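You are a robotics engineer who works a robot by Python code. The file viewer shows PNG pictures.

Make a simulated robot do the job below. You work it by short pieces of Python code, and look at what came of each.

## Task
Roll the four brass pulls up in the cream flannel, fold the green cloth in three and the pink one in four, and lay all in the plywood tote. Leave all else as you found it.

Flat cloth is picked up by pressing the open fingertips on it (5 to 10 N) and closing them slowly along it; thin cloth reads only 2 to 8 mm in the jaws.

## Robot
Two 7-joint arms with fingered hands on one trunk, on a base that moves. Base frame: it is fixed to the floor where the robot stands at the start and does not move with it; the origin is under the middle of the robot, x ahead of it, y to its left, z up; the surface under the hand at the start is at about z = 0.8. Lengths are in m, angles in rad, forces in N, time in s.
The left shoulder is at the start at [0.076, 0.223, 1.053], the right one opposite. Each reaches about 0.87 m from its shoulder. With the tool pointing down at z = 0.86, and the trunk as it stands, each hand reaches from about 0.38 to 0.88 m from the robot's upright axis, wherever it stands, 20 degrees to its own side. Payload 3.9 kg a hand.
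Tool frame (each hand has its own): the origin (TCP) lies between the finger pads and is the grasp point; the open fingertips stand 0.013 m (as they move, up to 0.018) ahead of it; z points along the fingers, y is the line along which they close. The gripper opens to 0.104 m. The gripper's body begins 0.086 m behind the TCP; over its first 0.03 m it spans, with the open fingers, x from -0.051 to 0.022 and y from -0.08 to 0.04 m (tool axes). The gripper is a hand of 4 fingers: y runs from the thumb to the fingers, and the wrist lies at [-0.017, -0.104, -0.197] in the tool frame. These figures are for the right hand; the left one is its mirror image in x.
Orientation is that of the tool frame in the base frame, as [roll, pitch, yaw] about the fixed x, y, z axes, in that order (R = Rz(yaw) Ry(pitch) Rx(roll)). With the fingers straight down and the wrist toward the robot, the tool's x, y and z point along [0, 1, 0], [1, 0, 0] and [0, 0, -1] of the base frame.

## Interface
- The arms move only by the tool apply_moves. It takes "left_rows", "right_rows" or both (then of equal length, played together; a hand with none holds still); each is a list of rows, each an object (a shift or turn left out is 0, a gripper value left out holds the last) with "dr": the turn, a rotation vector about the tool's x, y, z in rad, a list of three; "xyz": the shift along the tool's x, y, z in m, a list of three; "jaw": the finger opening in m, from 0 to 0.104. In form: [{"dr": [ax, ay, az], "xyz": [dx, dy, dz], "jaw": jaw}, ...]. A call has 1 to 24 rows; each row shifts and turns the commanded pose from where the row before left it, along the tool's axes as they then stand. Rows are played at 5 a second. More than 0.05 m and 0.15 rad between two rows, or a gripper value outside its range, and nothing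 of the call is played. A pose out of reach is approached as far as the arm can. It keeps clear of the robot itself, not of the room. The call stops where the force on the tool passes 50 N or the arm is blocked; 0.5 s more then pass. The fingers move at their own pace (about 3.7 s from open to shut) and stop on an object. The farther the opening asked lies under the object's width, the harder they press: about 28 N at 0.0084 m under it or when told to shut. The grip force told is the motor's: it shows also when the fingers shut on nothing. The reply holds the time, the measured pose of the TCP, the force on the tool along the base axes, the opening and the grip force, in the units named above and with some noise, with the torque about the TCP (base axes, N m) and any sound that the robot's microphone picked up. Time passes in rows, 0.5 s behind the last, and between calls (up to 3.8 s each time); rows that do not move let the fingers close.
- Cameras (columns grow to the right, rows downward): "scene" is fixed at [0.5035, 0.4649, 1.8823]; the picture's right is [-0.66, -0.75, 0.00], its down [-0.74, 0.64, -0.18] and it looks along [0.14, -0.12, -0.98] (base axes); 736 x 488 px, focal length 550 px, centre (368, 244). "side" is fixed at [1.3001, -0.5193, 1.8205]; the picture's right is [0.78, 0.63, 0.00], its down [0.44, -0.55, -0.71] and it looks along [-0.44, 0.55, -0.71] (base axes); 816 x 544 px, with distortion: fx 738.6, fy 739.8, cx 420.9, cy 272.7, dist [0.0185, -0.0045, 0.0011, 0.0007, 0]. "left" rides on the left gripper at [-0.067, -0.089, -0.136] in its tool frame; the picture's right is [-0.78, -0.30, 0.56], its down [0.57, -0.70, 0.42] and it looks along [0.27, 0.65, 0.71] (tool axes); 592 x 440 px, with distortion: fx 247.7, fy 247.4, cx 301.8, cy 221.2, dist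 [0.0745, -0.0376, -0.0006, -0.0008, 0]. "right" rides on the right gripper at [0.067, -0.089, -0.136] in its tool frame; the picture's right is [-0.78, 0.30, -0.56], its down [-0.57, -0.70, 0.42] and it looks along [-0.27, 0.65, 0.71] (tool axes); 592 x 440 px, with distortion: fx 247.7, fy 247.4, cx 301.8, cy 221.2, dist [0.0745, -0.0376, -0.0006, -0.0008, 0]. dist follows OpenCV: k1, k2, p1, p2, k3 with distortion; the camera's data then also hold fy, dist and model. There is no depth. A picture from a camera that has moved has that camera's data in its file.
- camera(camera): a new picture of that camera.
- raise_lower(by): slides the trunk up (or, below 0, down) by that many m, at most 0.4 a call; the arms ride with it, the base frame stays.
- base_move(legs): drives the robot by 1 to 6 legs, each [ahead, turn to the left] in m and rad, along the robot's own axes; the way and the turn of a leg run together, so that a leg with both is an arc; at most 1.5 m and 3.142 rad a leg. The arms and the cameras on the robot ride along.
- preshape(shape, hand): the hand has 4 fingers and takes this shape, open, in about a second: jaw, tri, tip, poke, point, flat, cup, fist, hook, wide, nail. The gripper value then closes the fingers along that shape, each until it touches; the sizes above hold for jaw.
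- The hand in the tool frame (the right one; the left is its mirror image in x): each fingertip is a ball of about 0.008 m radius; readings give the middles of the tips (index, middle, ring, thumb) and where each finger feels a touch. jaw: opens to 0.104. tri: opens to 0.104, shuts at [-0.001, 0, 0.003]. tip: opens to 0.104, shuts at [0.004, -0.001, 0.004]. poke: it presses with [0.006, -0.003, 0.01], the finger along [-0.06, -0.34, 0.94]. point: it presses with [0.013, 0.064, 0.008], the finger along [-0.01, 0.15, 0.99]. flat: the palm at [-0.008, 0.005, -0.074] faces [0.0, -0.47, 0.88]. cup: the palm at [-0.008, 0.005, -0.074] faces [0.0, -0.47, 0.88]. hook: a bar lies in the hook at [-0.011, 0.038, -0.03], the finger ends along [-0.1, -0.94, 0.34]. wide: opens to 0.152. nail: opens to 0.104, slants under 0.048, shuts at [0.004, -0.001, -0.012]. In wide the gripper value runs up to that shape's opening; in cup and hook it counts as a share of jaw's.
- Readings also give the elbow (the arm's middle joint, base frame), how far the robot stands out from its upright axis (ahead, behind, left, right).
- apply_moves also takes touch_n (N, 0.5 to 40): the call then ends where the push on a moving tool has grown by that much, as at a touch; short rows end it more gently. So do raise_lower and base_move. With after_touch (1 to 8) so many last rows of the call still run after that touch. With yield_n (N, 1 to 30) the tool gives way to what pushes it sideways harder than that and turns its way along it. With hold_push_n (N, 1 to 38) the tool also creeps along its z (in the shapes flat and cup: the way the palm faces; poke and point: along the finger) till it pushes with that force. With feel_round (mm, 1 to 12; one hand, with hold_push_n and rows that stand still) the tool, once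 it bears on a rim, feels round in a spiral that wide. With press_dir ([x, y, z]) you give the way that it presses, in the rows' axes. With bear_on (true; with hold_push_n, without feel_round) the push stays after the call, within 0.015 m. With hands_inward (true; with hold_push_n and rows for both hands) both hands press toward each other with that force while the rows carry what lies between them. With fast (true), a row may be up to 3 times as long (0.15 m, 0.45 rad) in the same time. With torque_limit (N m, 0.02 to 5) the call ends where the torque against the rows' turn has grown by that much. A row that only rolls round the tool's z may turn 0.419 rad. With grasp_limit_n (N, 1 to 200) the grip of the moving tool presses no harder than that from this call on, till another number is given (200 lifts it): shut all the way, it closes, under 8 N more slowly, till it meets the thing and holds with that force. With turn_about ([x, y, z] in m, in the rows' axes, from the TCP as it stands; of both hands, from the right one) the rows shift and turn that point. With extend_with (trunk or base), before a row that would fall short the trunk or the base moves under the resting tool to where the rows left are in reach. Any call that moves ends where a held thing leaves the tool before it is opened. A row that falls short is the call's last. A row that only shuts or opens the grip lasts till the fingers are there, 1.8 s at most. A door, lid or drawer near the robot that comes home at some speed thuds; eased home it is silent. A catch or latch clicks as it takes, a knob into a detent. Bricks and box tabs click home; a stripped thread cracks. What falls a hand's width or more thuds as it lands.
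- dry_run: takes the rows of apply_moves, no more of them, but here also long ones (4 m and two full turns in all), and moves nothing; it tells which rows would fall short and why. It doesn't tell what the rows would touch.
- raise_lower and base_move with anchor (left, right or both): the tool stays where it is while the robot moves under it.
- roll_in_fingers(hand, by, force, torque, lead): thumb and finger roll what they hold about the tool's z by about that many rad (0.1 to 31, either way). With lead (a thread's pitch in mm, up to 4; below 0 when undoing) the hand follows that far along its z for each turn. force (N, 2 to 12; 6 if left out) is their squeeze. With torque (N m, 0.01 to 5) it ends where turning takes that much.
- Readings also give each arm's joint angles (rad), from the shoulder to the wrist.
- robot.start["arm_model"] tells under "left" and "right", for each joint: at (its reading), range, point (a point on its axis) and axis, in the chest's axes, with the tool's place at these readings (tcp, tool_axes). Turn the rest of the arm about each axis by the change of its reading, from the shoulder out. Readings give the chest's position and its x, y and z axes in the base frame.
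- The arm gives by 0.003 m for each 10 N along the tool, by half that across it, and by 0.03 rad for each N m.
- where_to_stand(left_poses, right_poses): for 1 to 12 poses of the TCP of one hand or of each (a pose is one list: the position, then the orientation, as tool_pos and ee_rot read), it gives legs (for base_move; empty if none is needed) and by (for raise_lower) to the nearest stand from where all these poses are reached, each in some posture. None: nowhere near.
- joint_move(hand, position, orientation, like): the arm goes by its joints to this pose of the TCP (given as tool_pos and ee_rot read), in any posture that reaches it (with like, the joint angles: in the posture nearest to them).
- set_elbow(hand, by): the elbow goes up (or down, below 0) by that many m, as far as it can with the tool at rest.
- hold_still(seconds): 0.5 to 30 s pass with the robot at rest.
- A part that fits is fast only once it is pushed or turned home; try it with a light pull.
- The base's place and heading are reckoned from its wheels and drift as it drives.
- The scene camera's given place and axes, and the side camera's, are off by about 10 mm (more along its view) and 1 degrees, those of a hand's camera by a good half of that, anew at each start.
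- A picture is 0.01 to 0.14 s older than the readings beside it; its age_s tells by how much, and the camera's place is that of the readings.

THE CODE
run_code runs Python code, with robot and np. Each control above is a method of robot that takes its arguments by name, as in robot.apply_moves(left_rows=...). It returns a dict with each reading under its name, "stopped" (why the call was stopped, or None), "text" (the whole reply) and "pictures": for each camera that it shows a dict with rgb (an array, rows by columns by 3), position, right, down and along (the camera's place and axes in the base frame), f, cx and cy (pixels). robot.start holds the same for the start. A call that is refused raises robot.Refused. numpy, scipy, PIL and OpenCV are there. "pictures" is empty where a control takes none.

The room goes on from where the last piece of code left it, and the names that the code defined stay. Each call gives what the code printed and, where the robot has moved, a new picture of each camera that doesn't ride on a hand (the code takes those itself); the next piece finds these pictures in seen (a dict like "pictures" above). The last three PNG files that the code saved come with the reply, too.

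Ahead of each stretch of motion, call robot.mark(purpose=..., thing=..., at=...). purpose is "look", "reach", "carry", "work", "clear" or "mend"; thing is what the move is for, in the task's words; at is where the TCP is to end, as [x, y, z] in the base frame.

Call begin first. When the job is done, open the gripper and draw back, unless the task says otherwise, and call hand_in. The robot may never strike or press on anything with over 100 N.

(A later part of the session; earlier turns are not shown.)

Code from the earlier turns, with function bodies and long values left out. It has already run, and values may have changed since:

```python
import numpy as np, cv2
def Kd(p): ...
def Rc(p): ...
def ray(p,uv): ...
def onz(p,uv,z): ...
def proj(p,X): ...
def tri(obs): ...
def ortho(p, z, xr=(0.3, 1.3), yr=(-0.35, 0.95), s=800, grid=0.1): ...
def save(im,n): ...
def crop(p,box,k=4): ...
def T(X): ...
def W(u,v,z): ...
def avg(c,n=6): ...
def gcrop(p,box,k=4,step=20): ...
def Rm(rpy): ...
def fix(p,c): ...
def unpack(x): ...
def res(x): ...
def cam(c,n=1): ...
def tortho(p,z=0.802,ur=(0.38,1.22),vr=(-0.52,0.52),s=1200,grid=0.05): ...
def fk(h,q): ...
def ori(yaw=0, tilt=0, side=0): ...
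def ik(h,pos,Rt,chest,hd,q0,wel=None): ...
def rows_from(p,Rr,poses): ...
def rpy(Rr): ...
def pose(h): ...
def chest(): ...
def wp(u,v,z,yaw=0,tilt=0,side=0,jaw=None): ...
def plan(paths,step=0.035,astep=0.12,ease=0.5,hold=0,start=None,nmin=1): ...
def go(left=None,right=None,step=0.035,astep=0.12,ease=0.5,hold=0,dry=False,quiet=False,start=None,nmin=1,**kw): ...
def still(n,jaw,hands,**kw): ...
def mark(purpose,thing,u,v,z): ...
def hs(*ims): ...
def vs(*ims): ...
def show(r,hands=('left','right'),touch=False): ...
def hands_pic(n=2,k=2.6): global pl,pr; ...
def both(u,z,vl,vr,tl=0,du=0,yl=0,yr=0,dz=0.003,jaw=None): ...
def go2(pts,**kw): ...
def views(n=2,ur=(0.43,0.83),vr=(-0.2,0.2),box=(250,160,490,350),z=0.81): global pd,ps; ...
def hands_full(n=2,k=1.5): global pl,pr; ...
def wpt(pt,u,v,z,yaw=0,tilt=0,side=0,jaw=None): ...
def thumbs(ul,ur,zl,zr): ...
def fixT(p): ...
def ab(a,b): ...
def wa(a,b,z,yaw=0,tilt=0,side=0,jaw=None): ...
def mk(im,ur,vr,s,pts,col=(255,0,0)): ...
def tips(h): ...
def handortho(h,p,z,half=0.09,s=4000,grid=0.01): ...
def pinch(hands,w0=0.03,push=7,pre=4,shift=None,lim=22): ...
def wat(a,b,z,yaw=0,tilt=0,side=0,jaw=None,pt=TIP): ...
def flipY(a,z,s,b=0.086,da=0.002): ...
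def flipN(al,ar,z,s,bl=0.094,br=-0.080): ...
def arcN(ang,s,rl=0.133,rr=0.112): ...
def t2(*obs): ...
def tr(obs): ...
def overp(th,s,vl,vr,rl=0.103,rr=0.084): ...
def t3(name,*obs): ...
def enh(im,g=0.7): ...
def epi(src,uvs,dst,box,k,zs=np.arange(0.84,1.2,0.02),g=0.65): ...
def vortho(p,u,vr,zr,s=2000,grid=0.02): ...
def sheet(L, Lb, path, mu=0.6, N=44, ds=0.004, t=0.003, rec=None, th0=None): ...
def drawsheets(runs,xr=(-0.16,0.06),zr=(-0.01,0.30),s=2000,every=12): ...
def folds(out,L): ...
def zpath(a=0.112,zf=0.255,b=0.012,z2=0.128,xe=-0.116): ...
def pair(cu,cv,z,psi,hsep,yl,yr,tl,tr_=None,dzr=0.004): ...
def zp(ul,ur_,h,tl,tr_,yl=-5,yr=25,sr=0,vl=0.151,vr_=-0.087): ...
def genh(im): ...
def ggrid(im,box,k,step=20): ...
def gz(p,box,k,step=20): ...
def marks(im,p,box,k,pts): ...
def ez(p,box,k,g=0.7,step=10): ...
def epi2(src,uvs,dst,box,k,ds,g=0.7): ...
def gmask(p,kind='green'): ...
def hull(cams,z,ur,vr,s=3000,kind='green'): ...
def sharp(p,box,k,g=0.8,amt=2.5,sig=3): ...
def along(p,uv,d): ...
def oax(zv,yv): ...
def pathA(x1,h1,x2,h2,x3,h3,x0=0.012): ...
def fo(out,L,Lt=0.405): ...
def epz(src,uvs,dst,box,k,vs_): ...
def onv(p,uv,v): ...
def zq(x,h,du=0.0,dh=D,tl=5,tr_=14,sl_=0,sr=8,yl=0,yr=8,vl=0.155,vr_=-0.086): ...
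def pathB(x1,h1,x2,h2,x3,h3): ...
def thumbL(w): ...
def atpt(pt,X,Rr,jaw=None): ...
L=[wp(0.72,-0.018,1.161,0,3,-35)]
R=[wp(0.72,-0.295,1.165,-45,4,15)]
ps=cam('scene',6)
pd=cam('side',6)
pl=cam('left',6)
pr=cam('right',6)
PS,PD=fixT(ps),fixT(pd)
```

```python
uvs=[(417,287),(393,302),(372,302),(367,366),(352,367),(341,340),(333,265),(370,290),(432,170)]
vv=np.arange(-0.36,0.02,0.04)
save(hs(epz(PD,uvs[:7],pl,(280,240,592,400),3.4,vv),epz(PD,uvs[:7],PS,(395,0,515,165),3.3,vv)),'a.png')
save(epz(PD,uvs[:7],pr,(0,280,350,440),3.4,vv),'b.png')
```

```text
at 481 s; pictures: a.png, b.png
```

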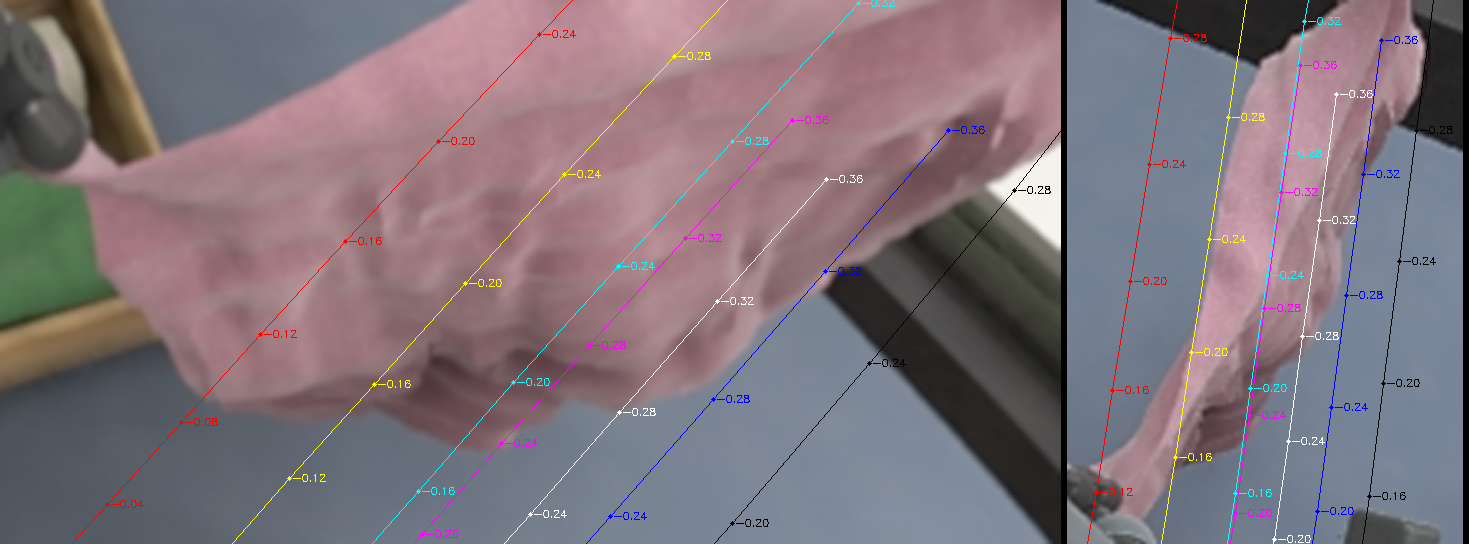

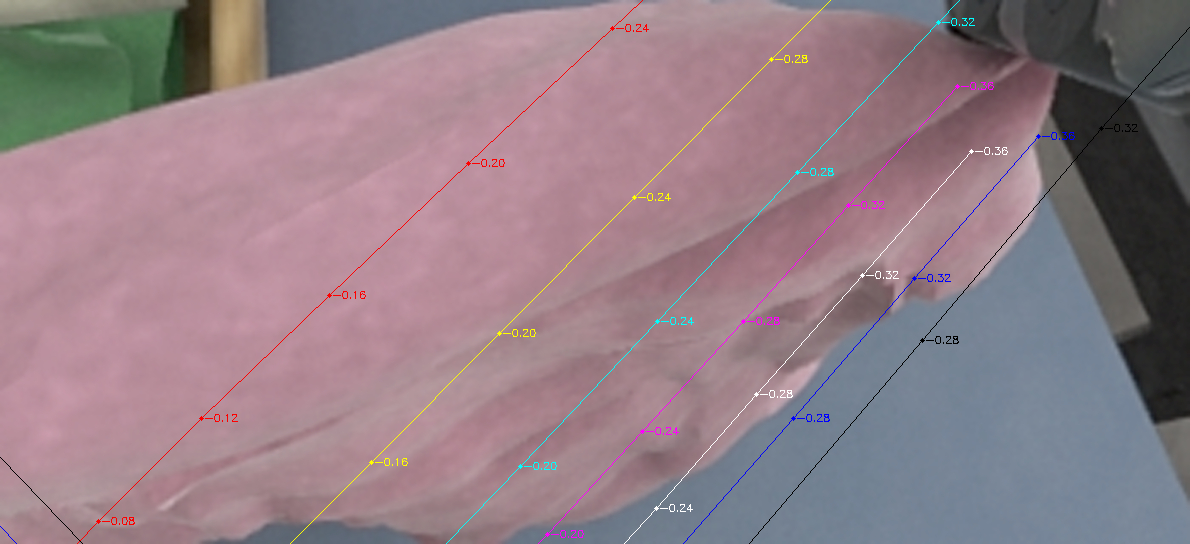

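```python
for uv,v in [((417,287),-0.09),((417,287),-0.07),((393,302),-0.15),((393,302),-0.13),((372,302),-0.185),((367,366),-0.27),((367,366),-0.30),((352,367),-0.285),((341,340),-0.31),((333,265),-0.305),((432,170),-0.03),((420,230),-0.05)]:
    print(uv,onv(PD,uv,v))
save(hs(vortho(pl,0.705,(-0.37,0.05),(0.8,1.2),1700,0.05),vortho(PD,0.715,(-0.37,0.05),(0.8,1.2),1700,0.05)),'a.png')
ur,vr=(0.64,0.80),(-0.35,0.02)
save(vs(*[hull([pl,PS,PD],z,ur,vr,1500,'pink') for z in (1.05,0.95,0.90)]),'b.png')
```

```text
(417, 287) [ 0.738  -0.09    0.8723]
(417, 287) [ 0.7322 -0.07    0.8508]
(393, 302) [ 0.7122 -0.15    0.887 ]
(393, 302) [ 0.7053 -0.13    0.8643]
(372, 302) [ 0.6871 -0.185   0.9155]
(367, 366) [ 0.7044 -0.27    0.8534]
(367, 366) [ 0.7168 -0.3     0.8946]
(352, 367) [ 0.684  -0.285   0.8619]
(341, 340) [ 0.6816 -0.31    0.9579]
(333, 265) [ 0.6799 -0.305   1.1119]
(432, 170) [ 0.7463 -0.03    1.0905]
(420, 230) [ 0.7318 -0.05    0.973 ]
at 481 s; pictures: a.png, b.png
```

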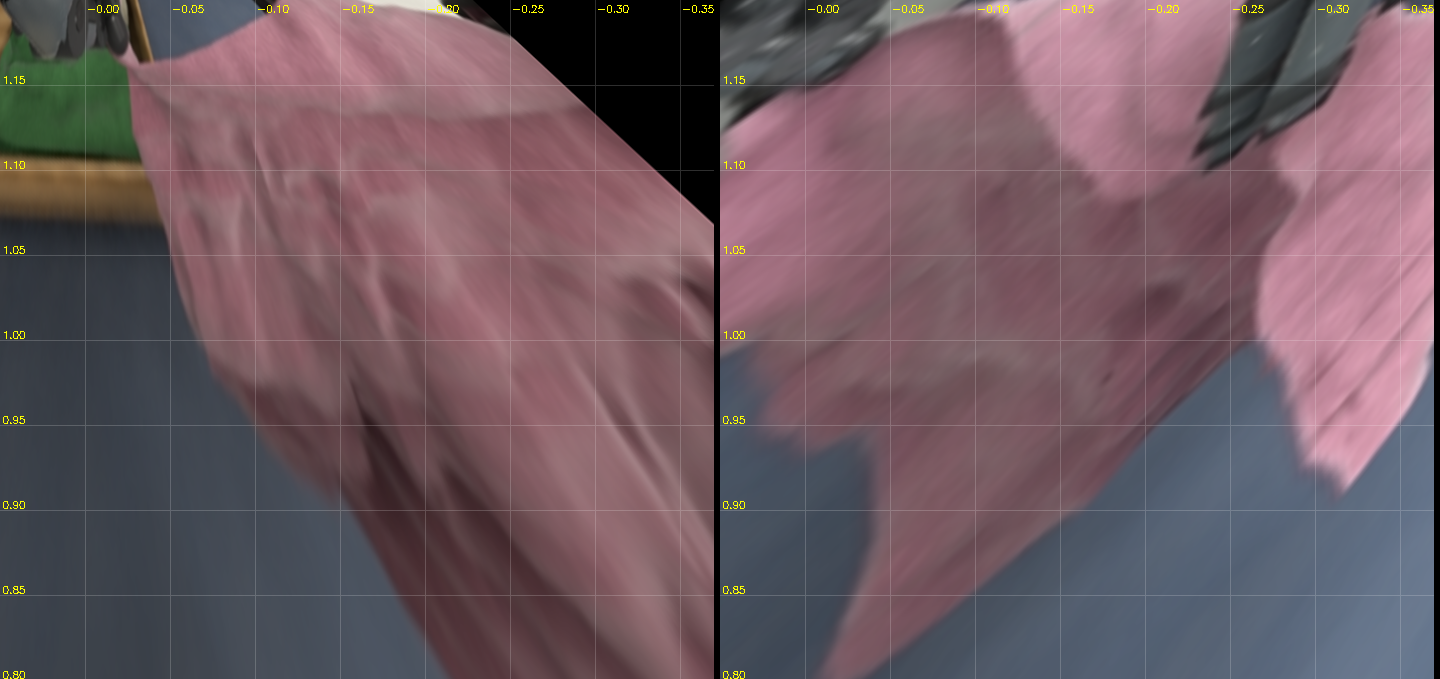

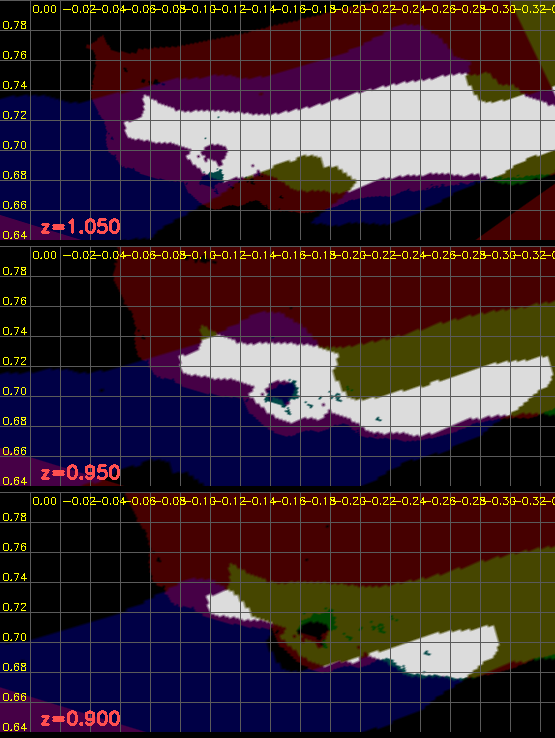

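```python
def pq(u,h,du=0.0,dh=0.0,vl=-0.06,vr_=-0.333,tl=0,tr_=3,sl_=-20,sr=10,yl=0,yr=-45):
    return (wp(u,vl,0.798+h,yl,tl,sl_),wp(u+du,vr_,0.802+h+dh,yr,tr_,sr))
P=[pq(0.745,0.335,vl=-0.045,vr_=-0.319,sl_=-30,sr=13),pq(0.755,0.305,sl_=-25),pq(0.742,0.285,sl_=-23),pq(0.712,0.264,sl_=-20),pq(0.66,0.22,tl=-4,sl_=-16),pq(0.605,0.17,tl=-9,sl_=-12,tr_=0)]
r=go2(P,dry=True)
if 'every row' in r['text']:
    mark('work','pink cloth',0.605,-0.06,0.968)
    r=go2(P,step=0.012)
    ps=cam('scene',3); pd=cam('side',4); pl=cam('left',4); pr=cam('right',4); PS,PD=fixT(ps),fixT(pd)
    save(hs(ez(pl,(150,60,592,440),1.9,0.75,40),ez(pr,(0,60,442,440),1.9,0.75,40)),'a.png')
    save(hs(tortho(PS,0.808,(0.5,0.84),(-0.42,0.02),1800,0.02),tortho(PD,0.808,(0.5,0.84),(-0.42,0.02),1800,0.02)),'b.png')
```

```text
DRY 10 rows: every row is in reach
left fingertips at the last pose, as now bent (base frame): [[0.576, 0.171, 0.97], [0.578, 0.202, 1.021], [0.568, 0.22, 1.024], [0.58, 0.184, 0.965]]
right fingertips at the last pose, as now bent (base frame): [[0.694, -0.068, 0.968], [0.685, -0.084, 0.966], [0.667, -0.11, 1.029], [0.678, -0.069, 0.969]]
t=487.7 stop=
  left T [ 0.6051 -0.0594  0.9681] F [ 1.2 -1.9  0. ] w 0.0 gf 12.5 elb [0.44 0.31 1.05] touch None
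  right T [ 0.6044 -0.3329  0.9715] F [-0.9  1.9 -0.1] w 0.0 gf 15.8 elb [ 0.29 -0.54  1.3 ] touch None
at 488 s; pictures: scene, side, a.png, b.png
```

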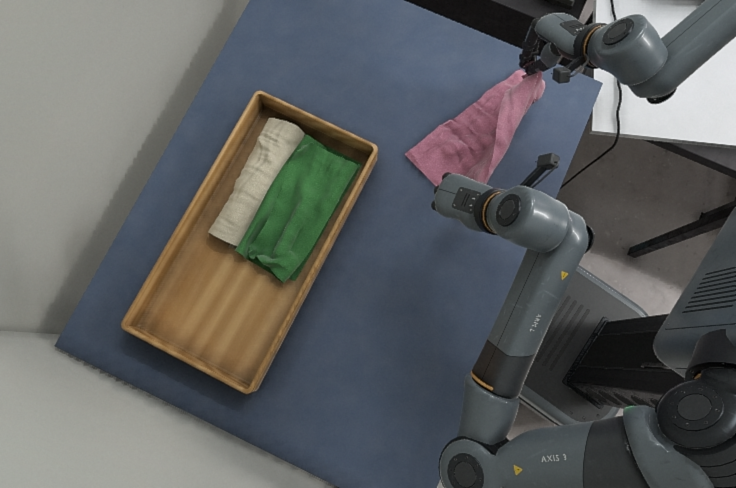

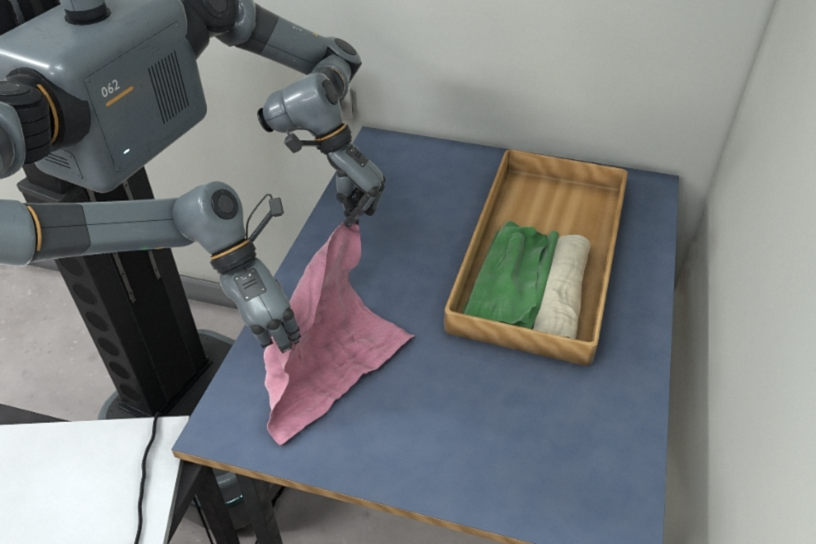

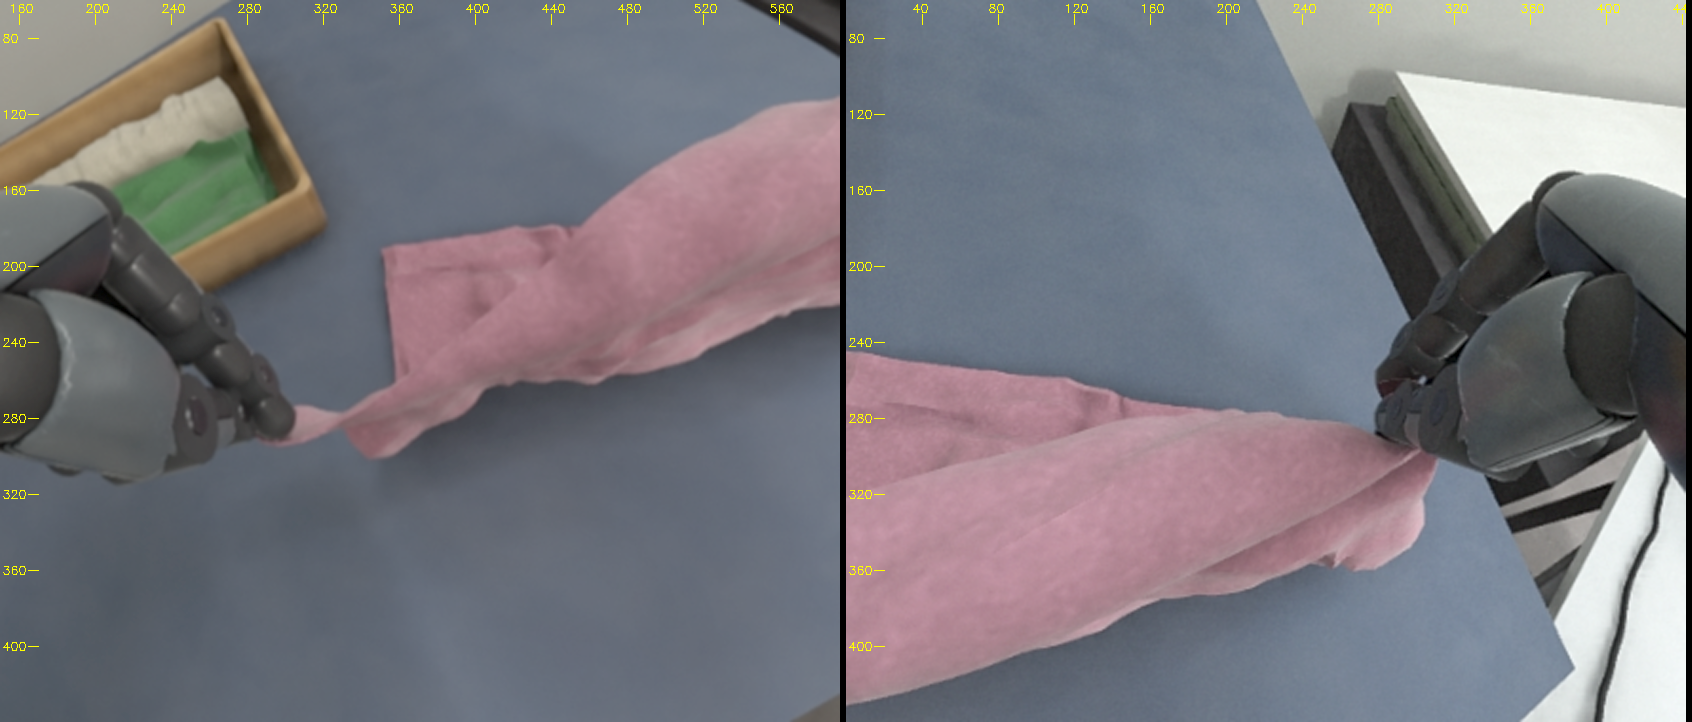

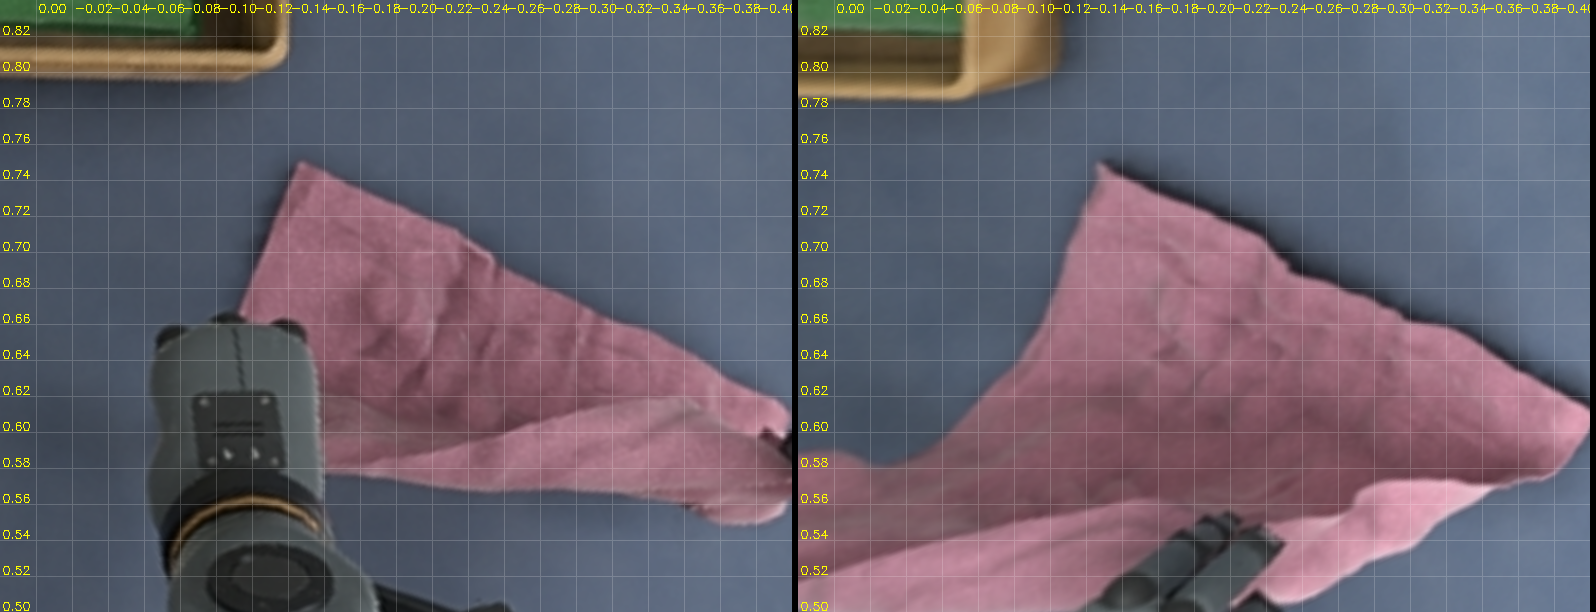

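```python
ps=cam('scene',8); pd=cam('side',8); pl=cam('left',6); pr=cam('right',6); PS,PD=fixT(ps),fixT(pd)
save(hs(sharp(pd,(250,210,425,455),3.8,amt=1.5),sharp(ps,(395,50,560,200),5,amt=1.5)),'a.png')
save(hs(sharp(pr,(0,230,350,440),2.6,amt=1.5,g=1.0),sharp(pl,(280,90,592,320),2.4,amt=1.5,g=1.0)),'b.png')
```

```text
at 488 s; pictures: a.png, b.png
```

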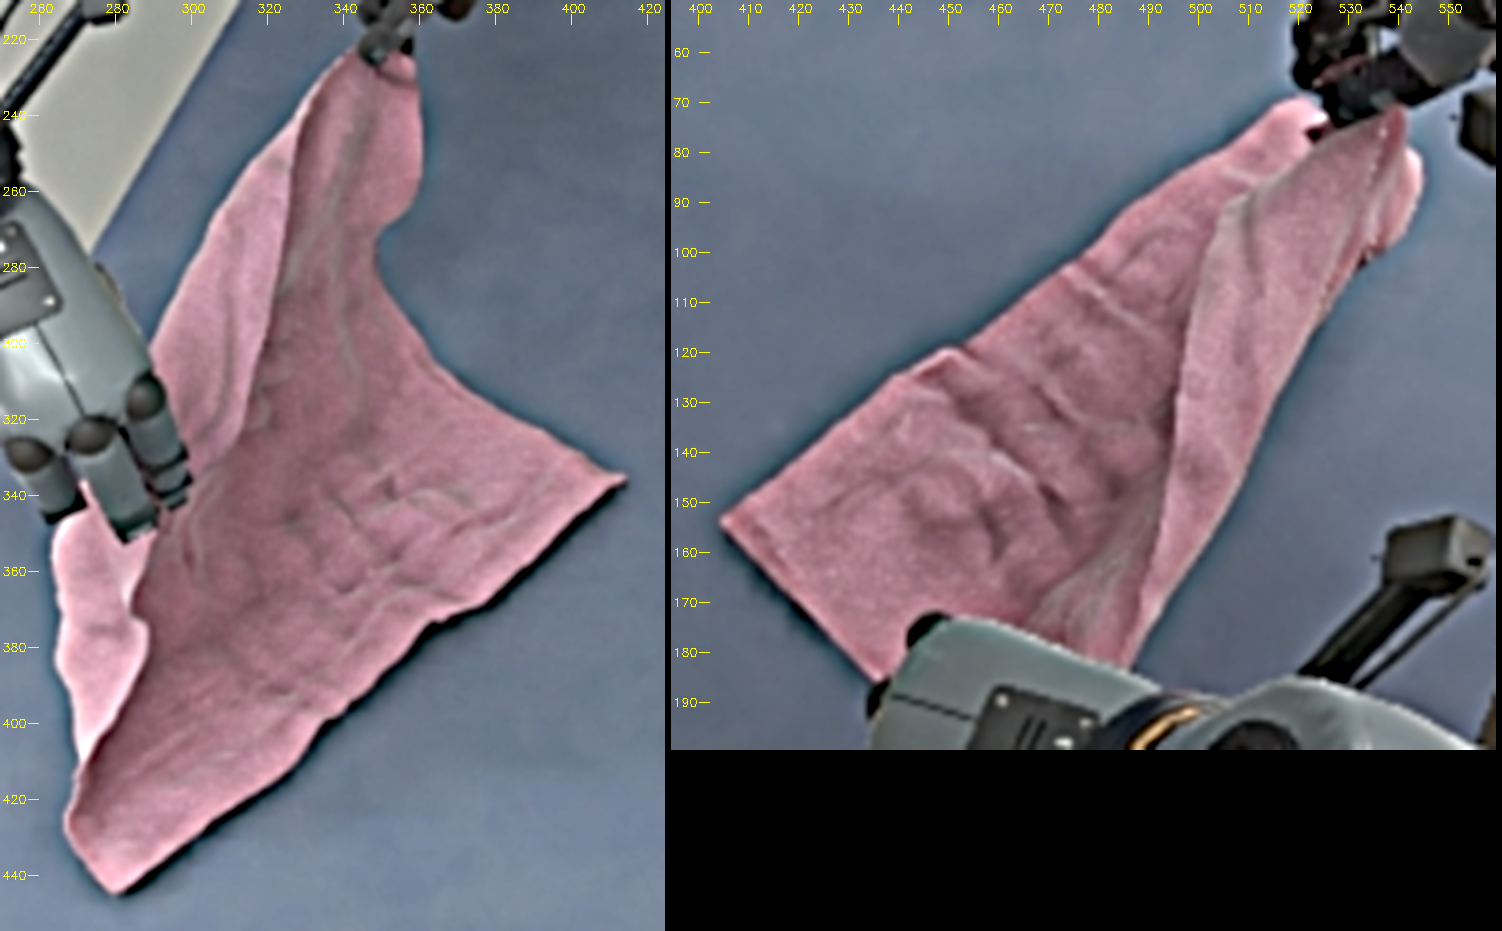

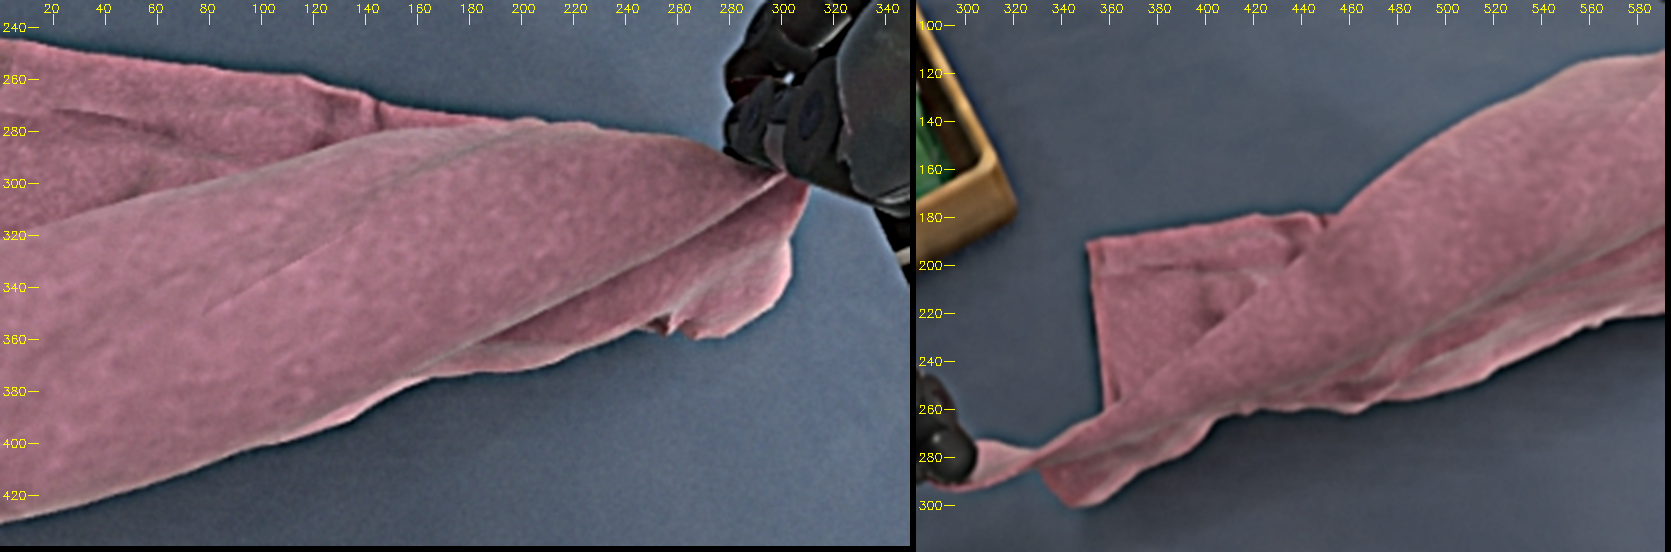

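```python
e1=np.array([-0.45,-0.893]); e2=np.array([-0.893,0.45]); BLc=np.array([0.75,-0.148])
def cf(a,b): return BLc+a*e1+b*e2
L=[];R=[]
for (al,bl,hl,ar,br,hr,yr) in [(-0.005,0.168,0.168,0.243,0.078,0.138,-48),(0.003,0.165,0.162,0.254,0.112,0.10,-52),(0.010,0.162,0.152,0.259,0.145,0.062,-56)]:
    l=cf(al,bl); r_=cf(ar,br); print(l.round(3),r_.round(3),np.linalg.norm(np.r_[l-r_,hl-hr]).round(3))
    L.append(wp(l[0],l[1],0.798+hl,-8,-9,-12)); R.append(wp(r_[0],r_[1],0.802+hr,yr,0,6))
r=go(left=L,right=R,dry=True)
if 'every row' in r['text']:
    mark('mend','pink cloth',0.504,-0.314,0.864)
    r=go(left=L,right=R,step=0.012)
    ps=cam('scene',4); pd=cam('side',4); pl=cam('left',4); pr=cam('right',4); PS,PD=fixT(ps),fixT(pd)
    save(hs(ez(pl,(150,60,592,440),1.9,0.85,40),ez(pr,(0,60,442,440),1.9,0.85,40)),'a.png')
    save(hs(sharp(pd,(200,230,425,455),3.6,amt=1.2),sharp(ps,(395,50,595,230),4.5,amt=1.2)),'b.png')
```

```text
[ 0.602 -0.068] [ 0.571 -0.33 ] 0.266
[ 0.601 -0.076] [ 0.536 -0.324] 0.264
[ 0.601 -0.084] [ 0.504 -0.314] 0.265
DRY 5 rows: every row is in reach
left fingertips at the last pose, as now bent (base frame): [[0.581, 0.147, 0.953], [0.587, 0.178, 1.003], [0.58, 0.197, 1.006], [0.586, 0.16, 0.948]]
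right fingertips at the last pose, as now bent (base frame): [[0.594, -0.091, 0.86], [0.582, -0.105, 0.859], [0.563, -0.123, 0.925], [0.578, -0.089, 0.862]]
t=491.3 stop=
  left T [ 0.601  -0.0838  0.9504] F [ 1.1 -1.2 -0.3] w 0.0 gf 12.0 elb [0.44 0.3  1.05] touch None
  right T [ 0.5043 -0.314   0.8645] F [-0.4  1.1  0.4] w 0.0 gf 16.2 elb [ 0.29 -0.55  1.19] touch None
at 491 s; pictures: scene, side, a.png, b.png
```

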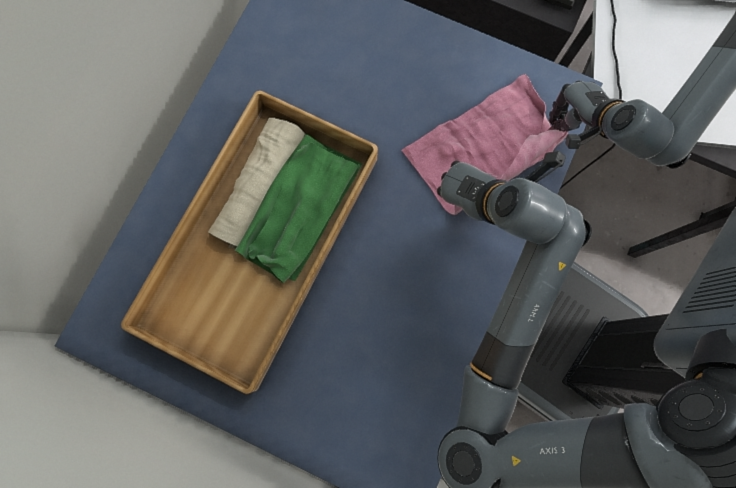

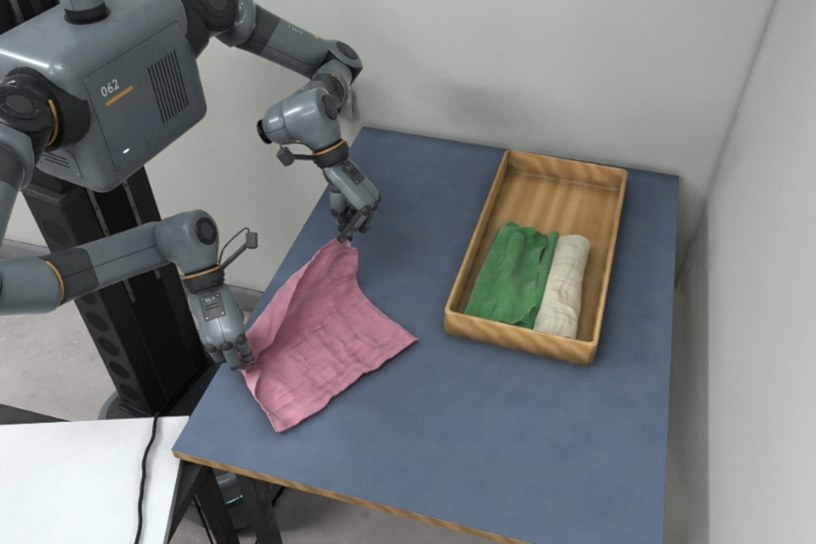

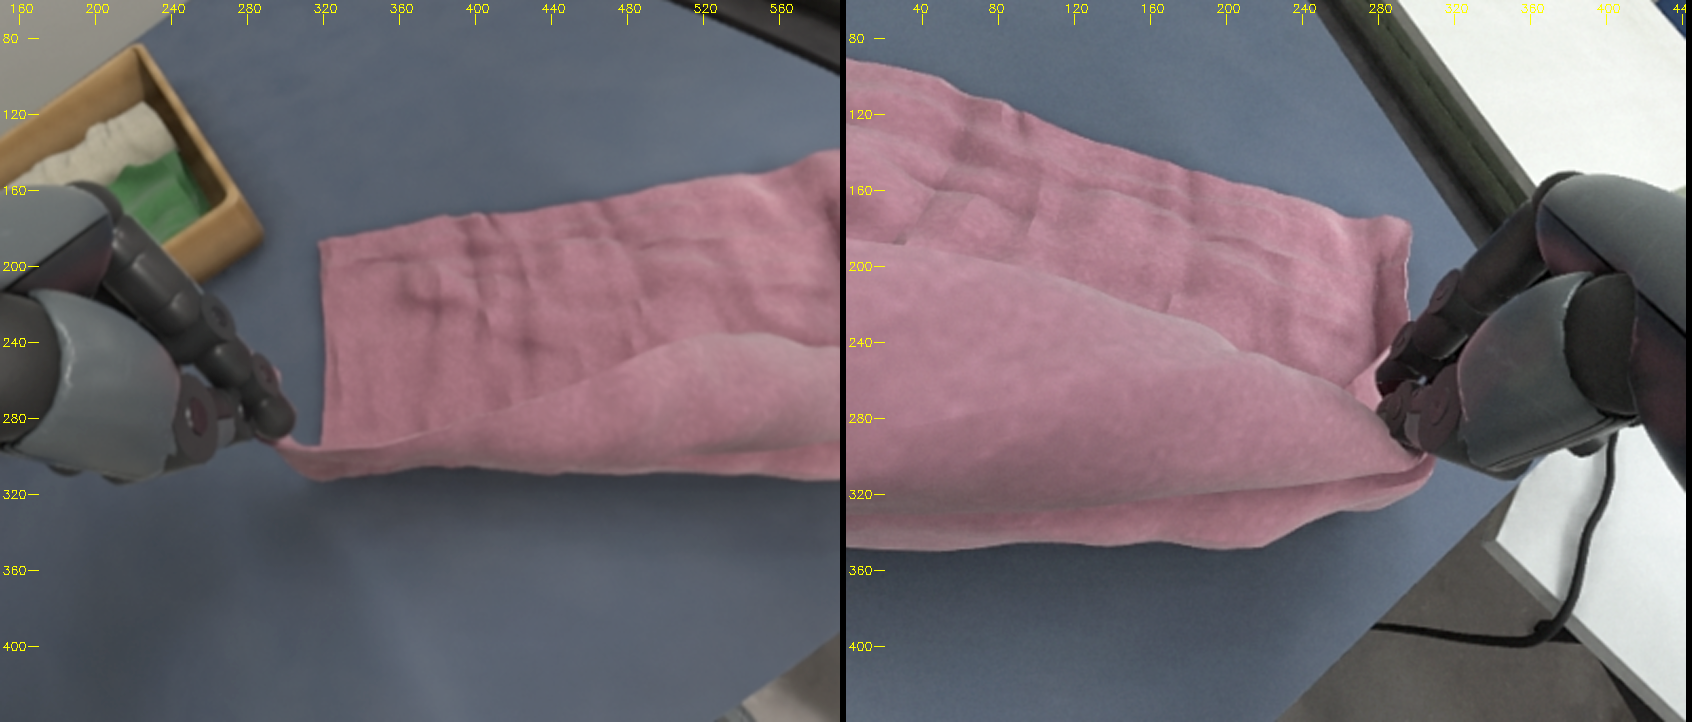

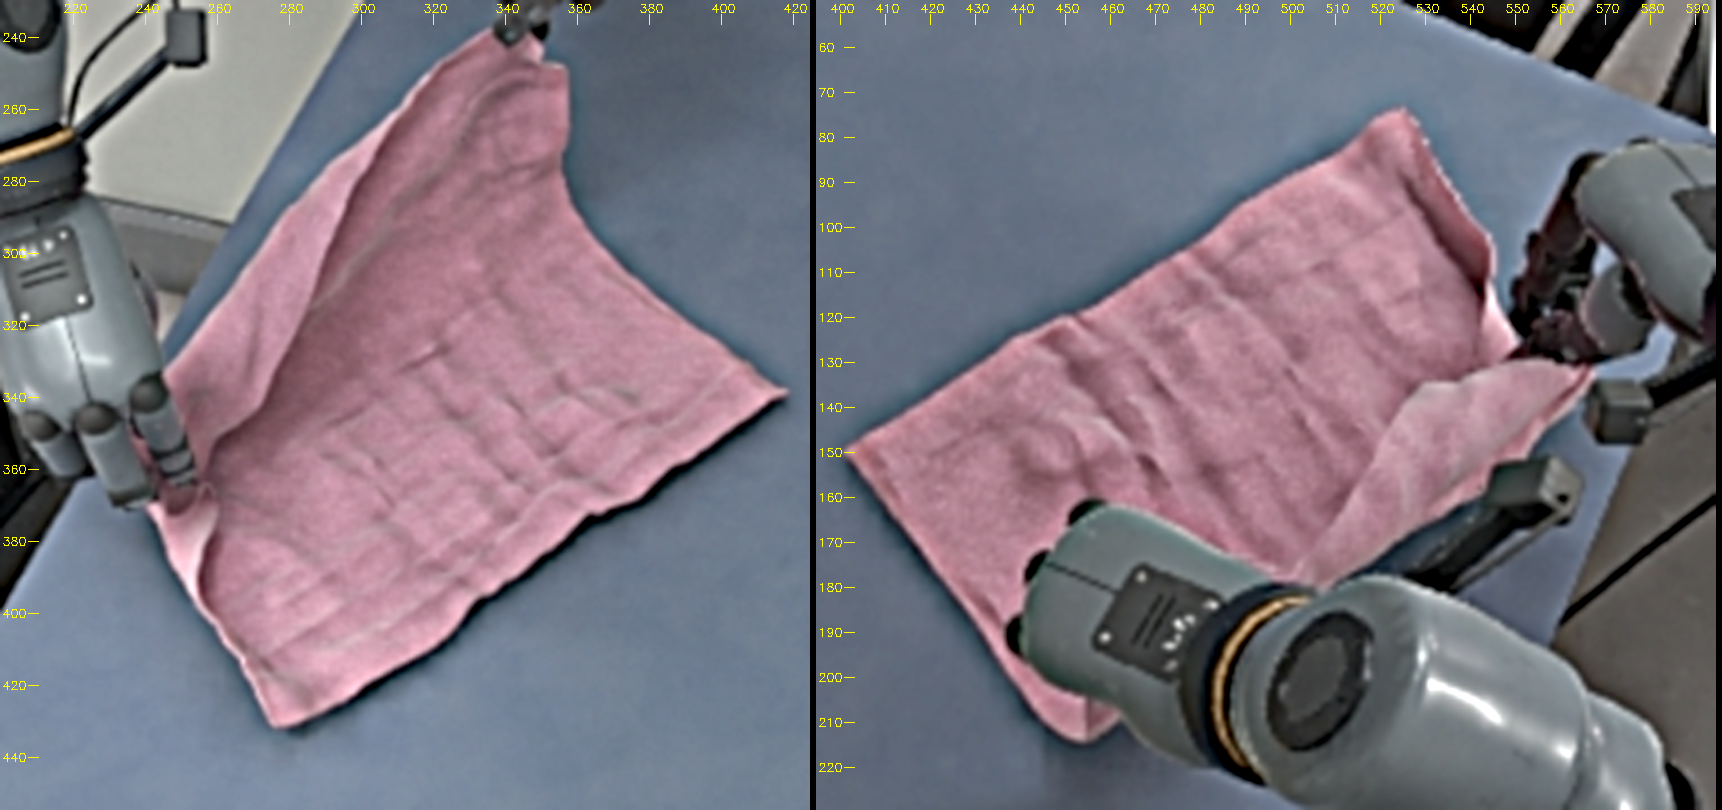

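```python
ps=cam('scene',8); pd=cam('side',8); pl=cam('left',6); pr=cam('right',6); PS,PD=fixT(ps),fixT(pd)
K=t3('K',(PS,(528,135)),(PD,(272,343)))
t3('K2',(PS,(520,147)),(PD,(281,325)))
t3('K3',(PS,(505,175)),(PD,(293,292)))
t3('Kr',(PS,(538,134)),(PD,(262,350)))
t3('edge',(PS,(543,110)),(PD,(255,392)))
t3('edge2',(PS,(548,126)),(PD,(260,368)))
for n,a,b in [('BL',(401,149),(419,339)),('BR',(525,73),(277,432))]: t3(n,(PS,a),(PD,b))
pLh=T(pose('left')[0]); pRh=T(pose('right')[0]); print(np.linalg.norm(K-pLh),np.linalg.norm(K-pRh))
save(hs(sharp(pd,(235,280,315,400),7.5,amt=1.5,g=0.8),sharp(ps,(495,95,585,185),10,amt=1.5,g=0.7)),'a.png')
save(hs(sharp(pr,(60,170,330,350),3.5,amt=2,g=1.1),sharp(pl,(400,200,592,330),4.4,amt=2,g=1.1)),'b.png')
```

```text
K [ 0.5402 -0.2696  0.8558] [0.0056 0.0056]
K2 [ 0.5446 -0.2359  0.8662] [0.0068 0.0068]
K3 [ 0.5453 -0.1685  0.8796] [0.0119 0.0119]
Kr [ 0.5244 -0.283   0.8481] [0.0035 0.0035]
edge [ 0.5341 -0.3483  0.8197] [0.0005 0.0005]
edge2 [ 0.5205 -0.3104  0.8339] [0.0062 0.0062]
BL [ 0.7603 -0.1531  0.8076] [0.0001 0.0001]
BR [ 0.5989 -0.4083  0.8177] [0.0005 0.0005]
0.2171806621225748 0.05775690434917719
at 491 s; pictures: a.png, b.png
```

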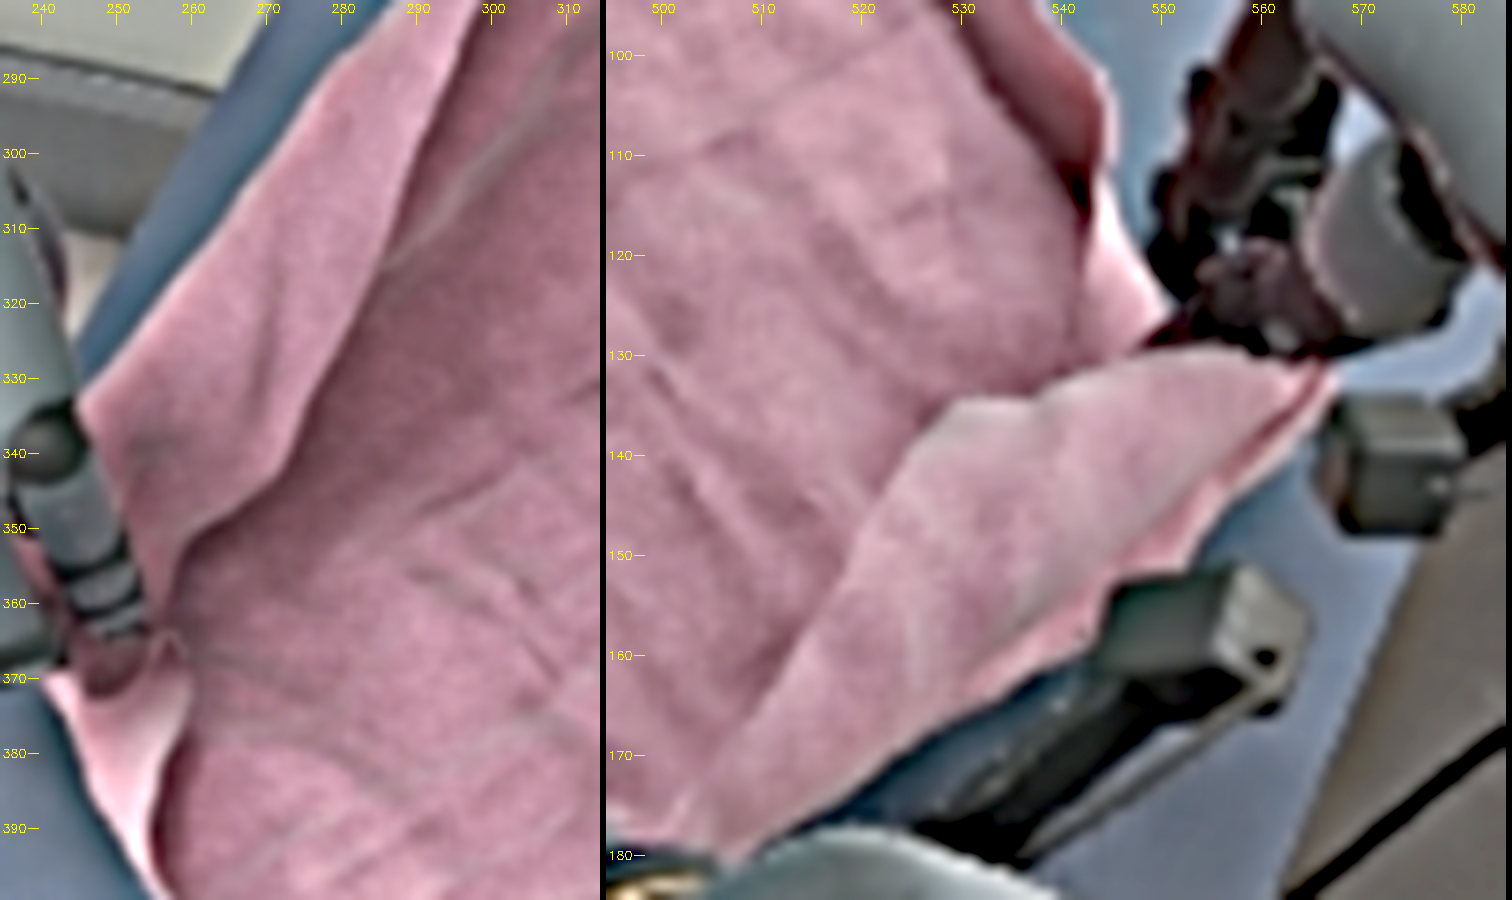

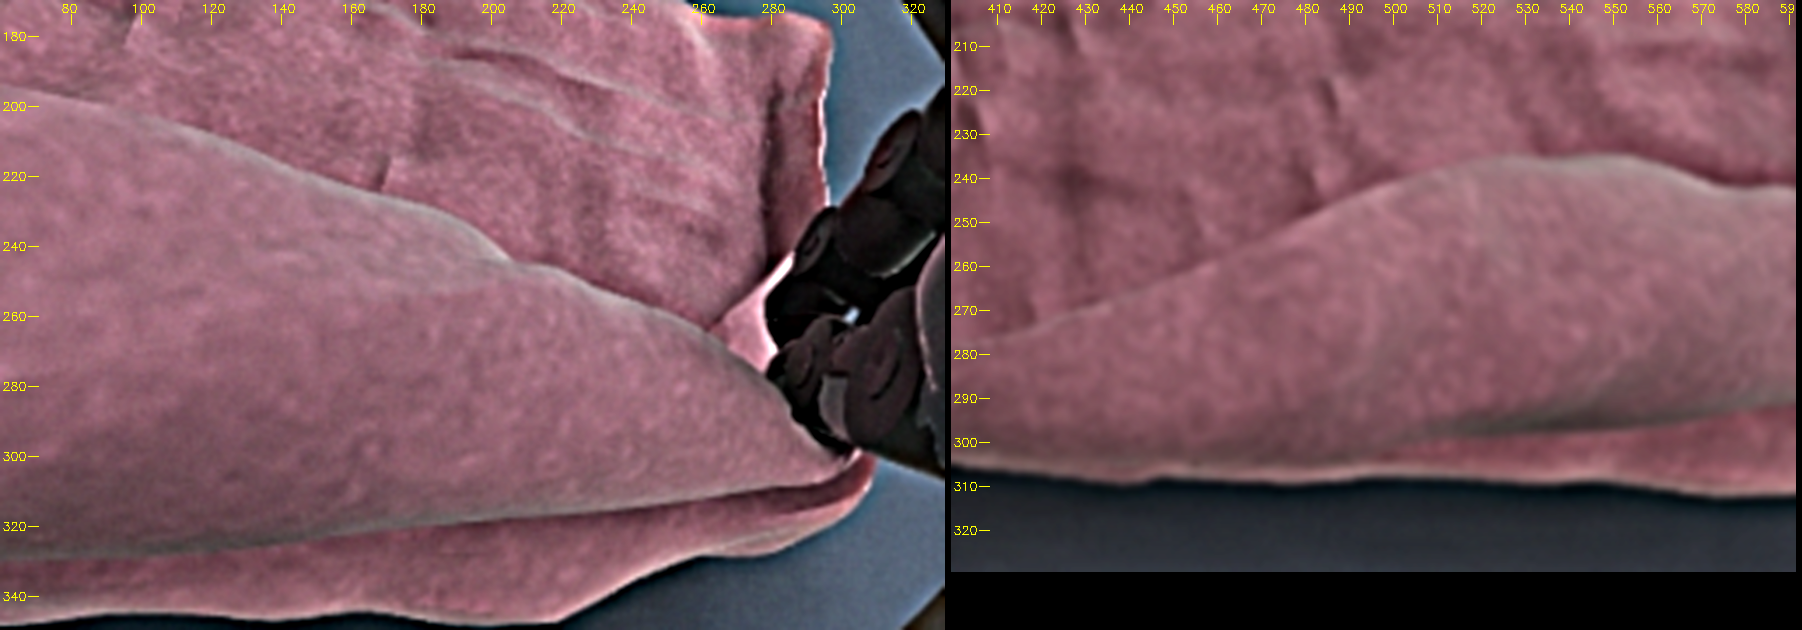

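```python
mark('mend','pink cloth',0.52,-0.36,0.92)
r=still(4,0.028,('right',))
r=go(right=[wp(0.503,-0.33,0.885,-50,0,6,0.03),wp(0.51,-0.365,0.925,-20,2,8,0.032)],step=0.018)
ps=cam('scene',4); pd=cam('side',4); pl=cam('left',4); pr=cam('right',4); PS,PD=fixT(ps),fixT(pd)
save(hs(ez(pl,(150,60,592,440),1.9,0.85,40),ez(pr,(0,60,442,440),1.9,0.85,40)),'a.png')
save(hs(sharp(pd,(200,230,425,455),3.6,amt=1.2),sharp(ps,(395,50,595,230),4.5,amt=1.2)),'b.png')
```

```text
t=492.8 stop=
  right T [ 0.5043 -0.3139  0.8645] F [-0.5  0.9  0.4] w 0.0289 gf 0.1 elb [ 0.29 -0.55  1.2 ] touch None
t=494.7 stop=
  right T [ 0.5103 -0.365   0.9247] F [-1.   0.7  0.2] w 0.0314 gf 0.0 elb [ 0.1  -0.31  0.94] touch None
at 495 s; pictures: scene, side, a.png, b.png
```

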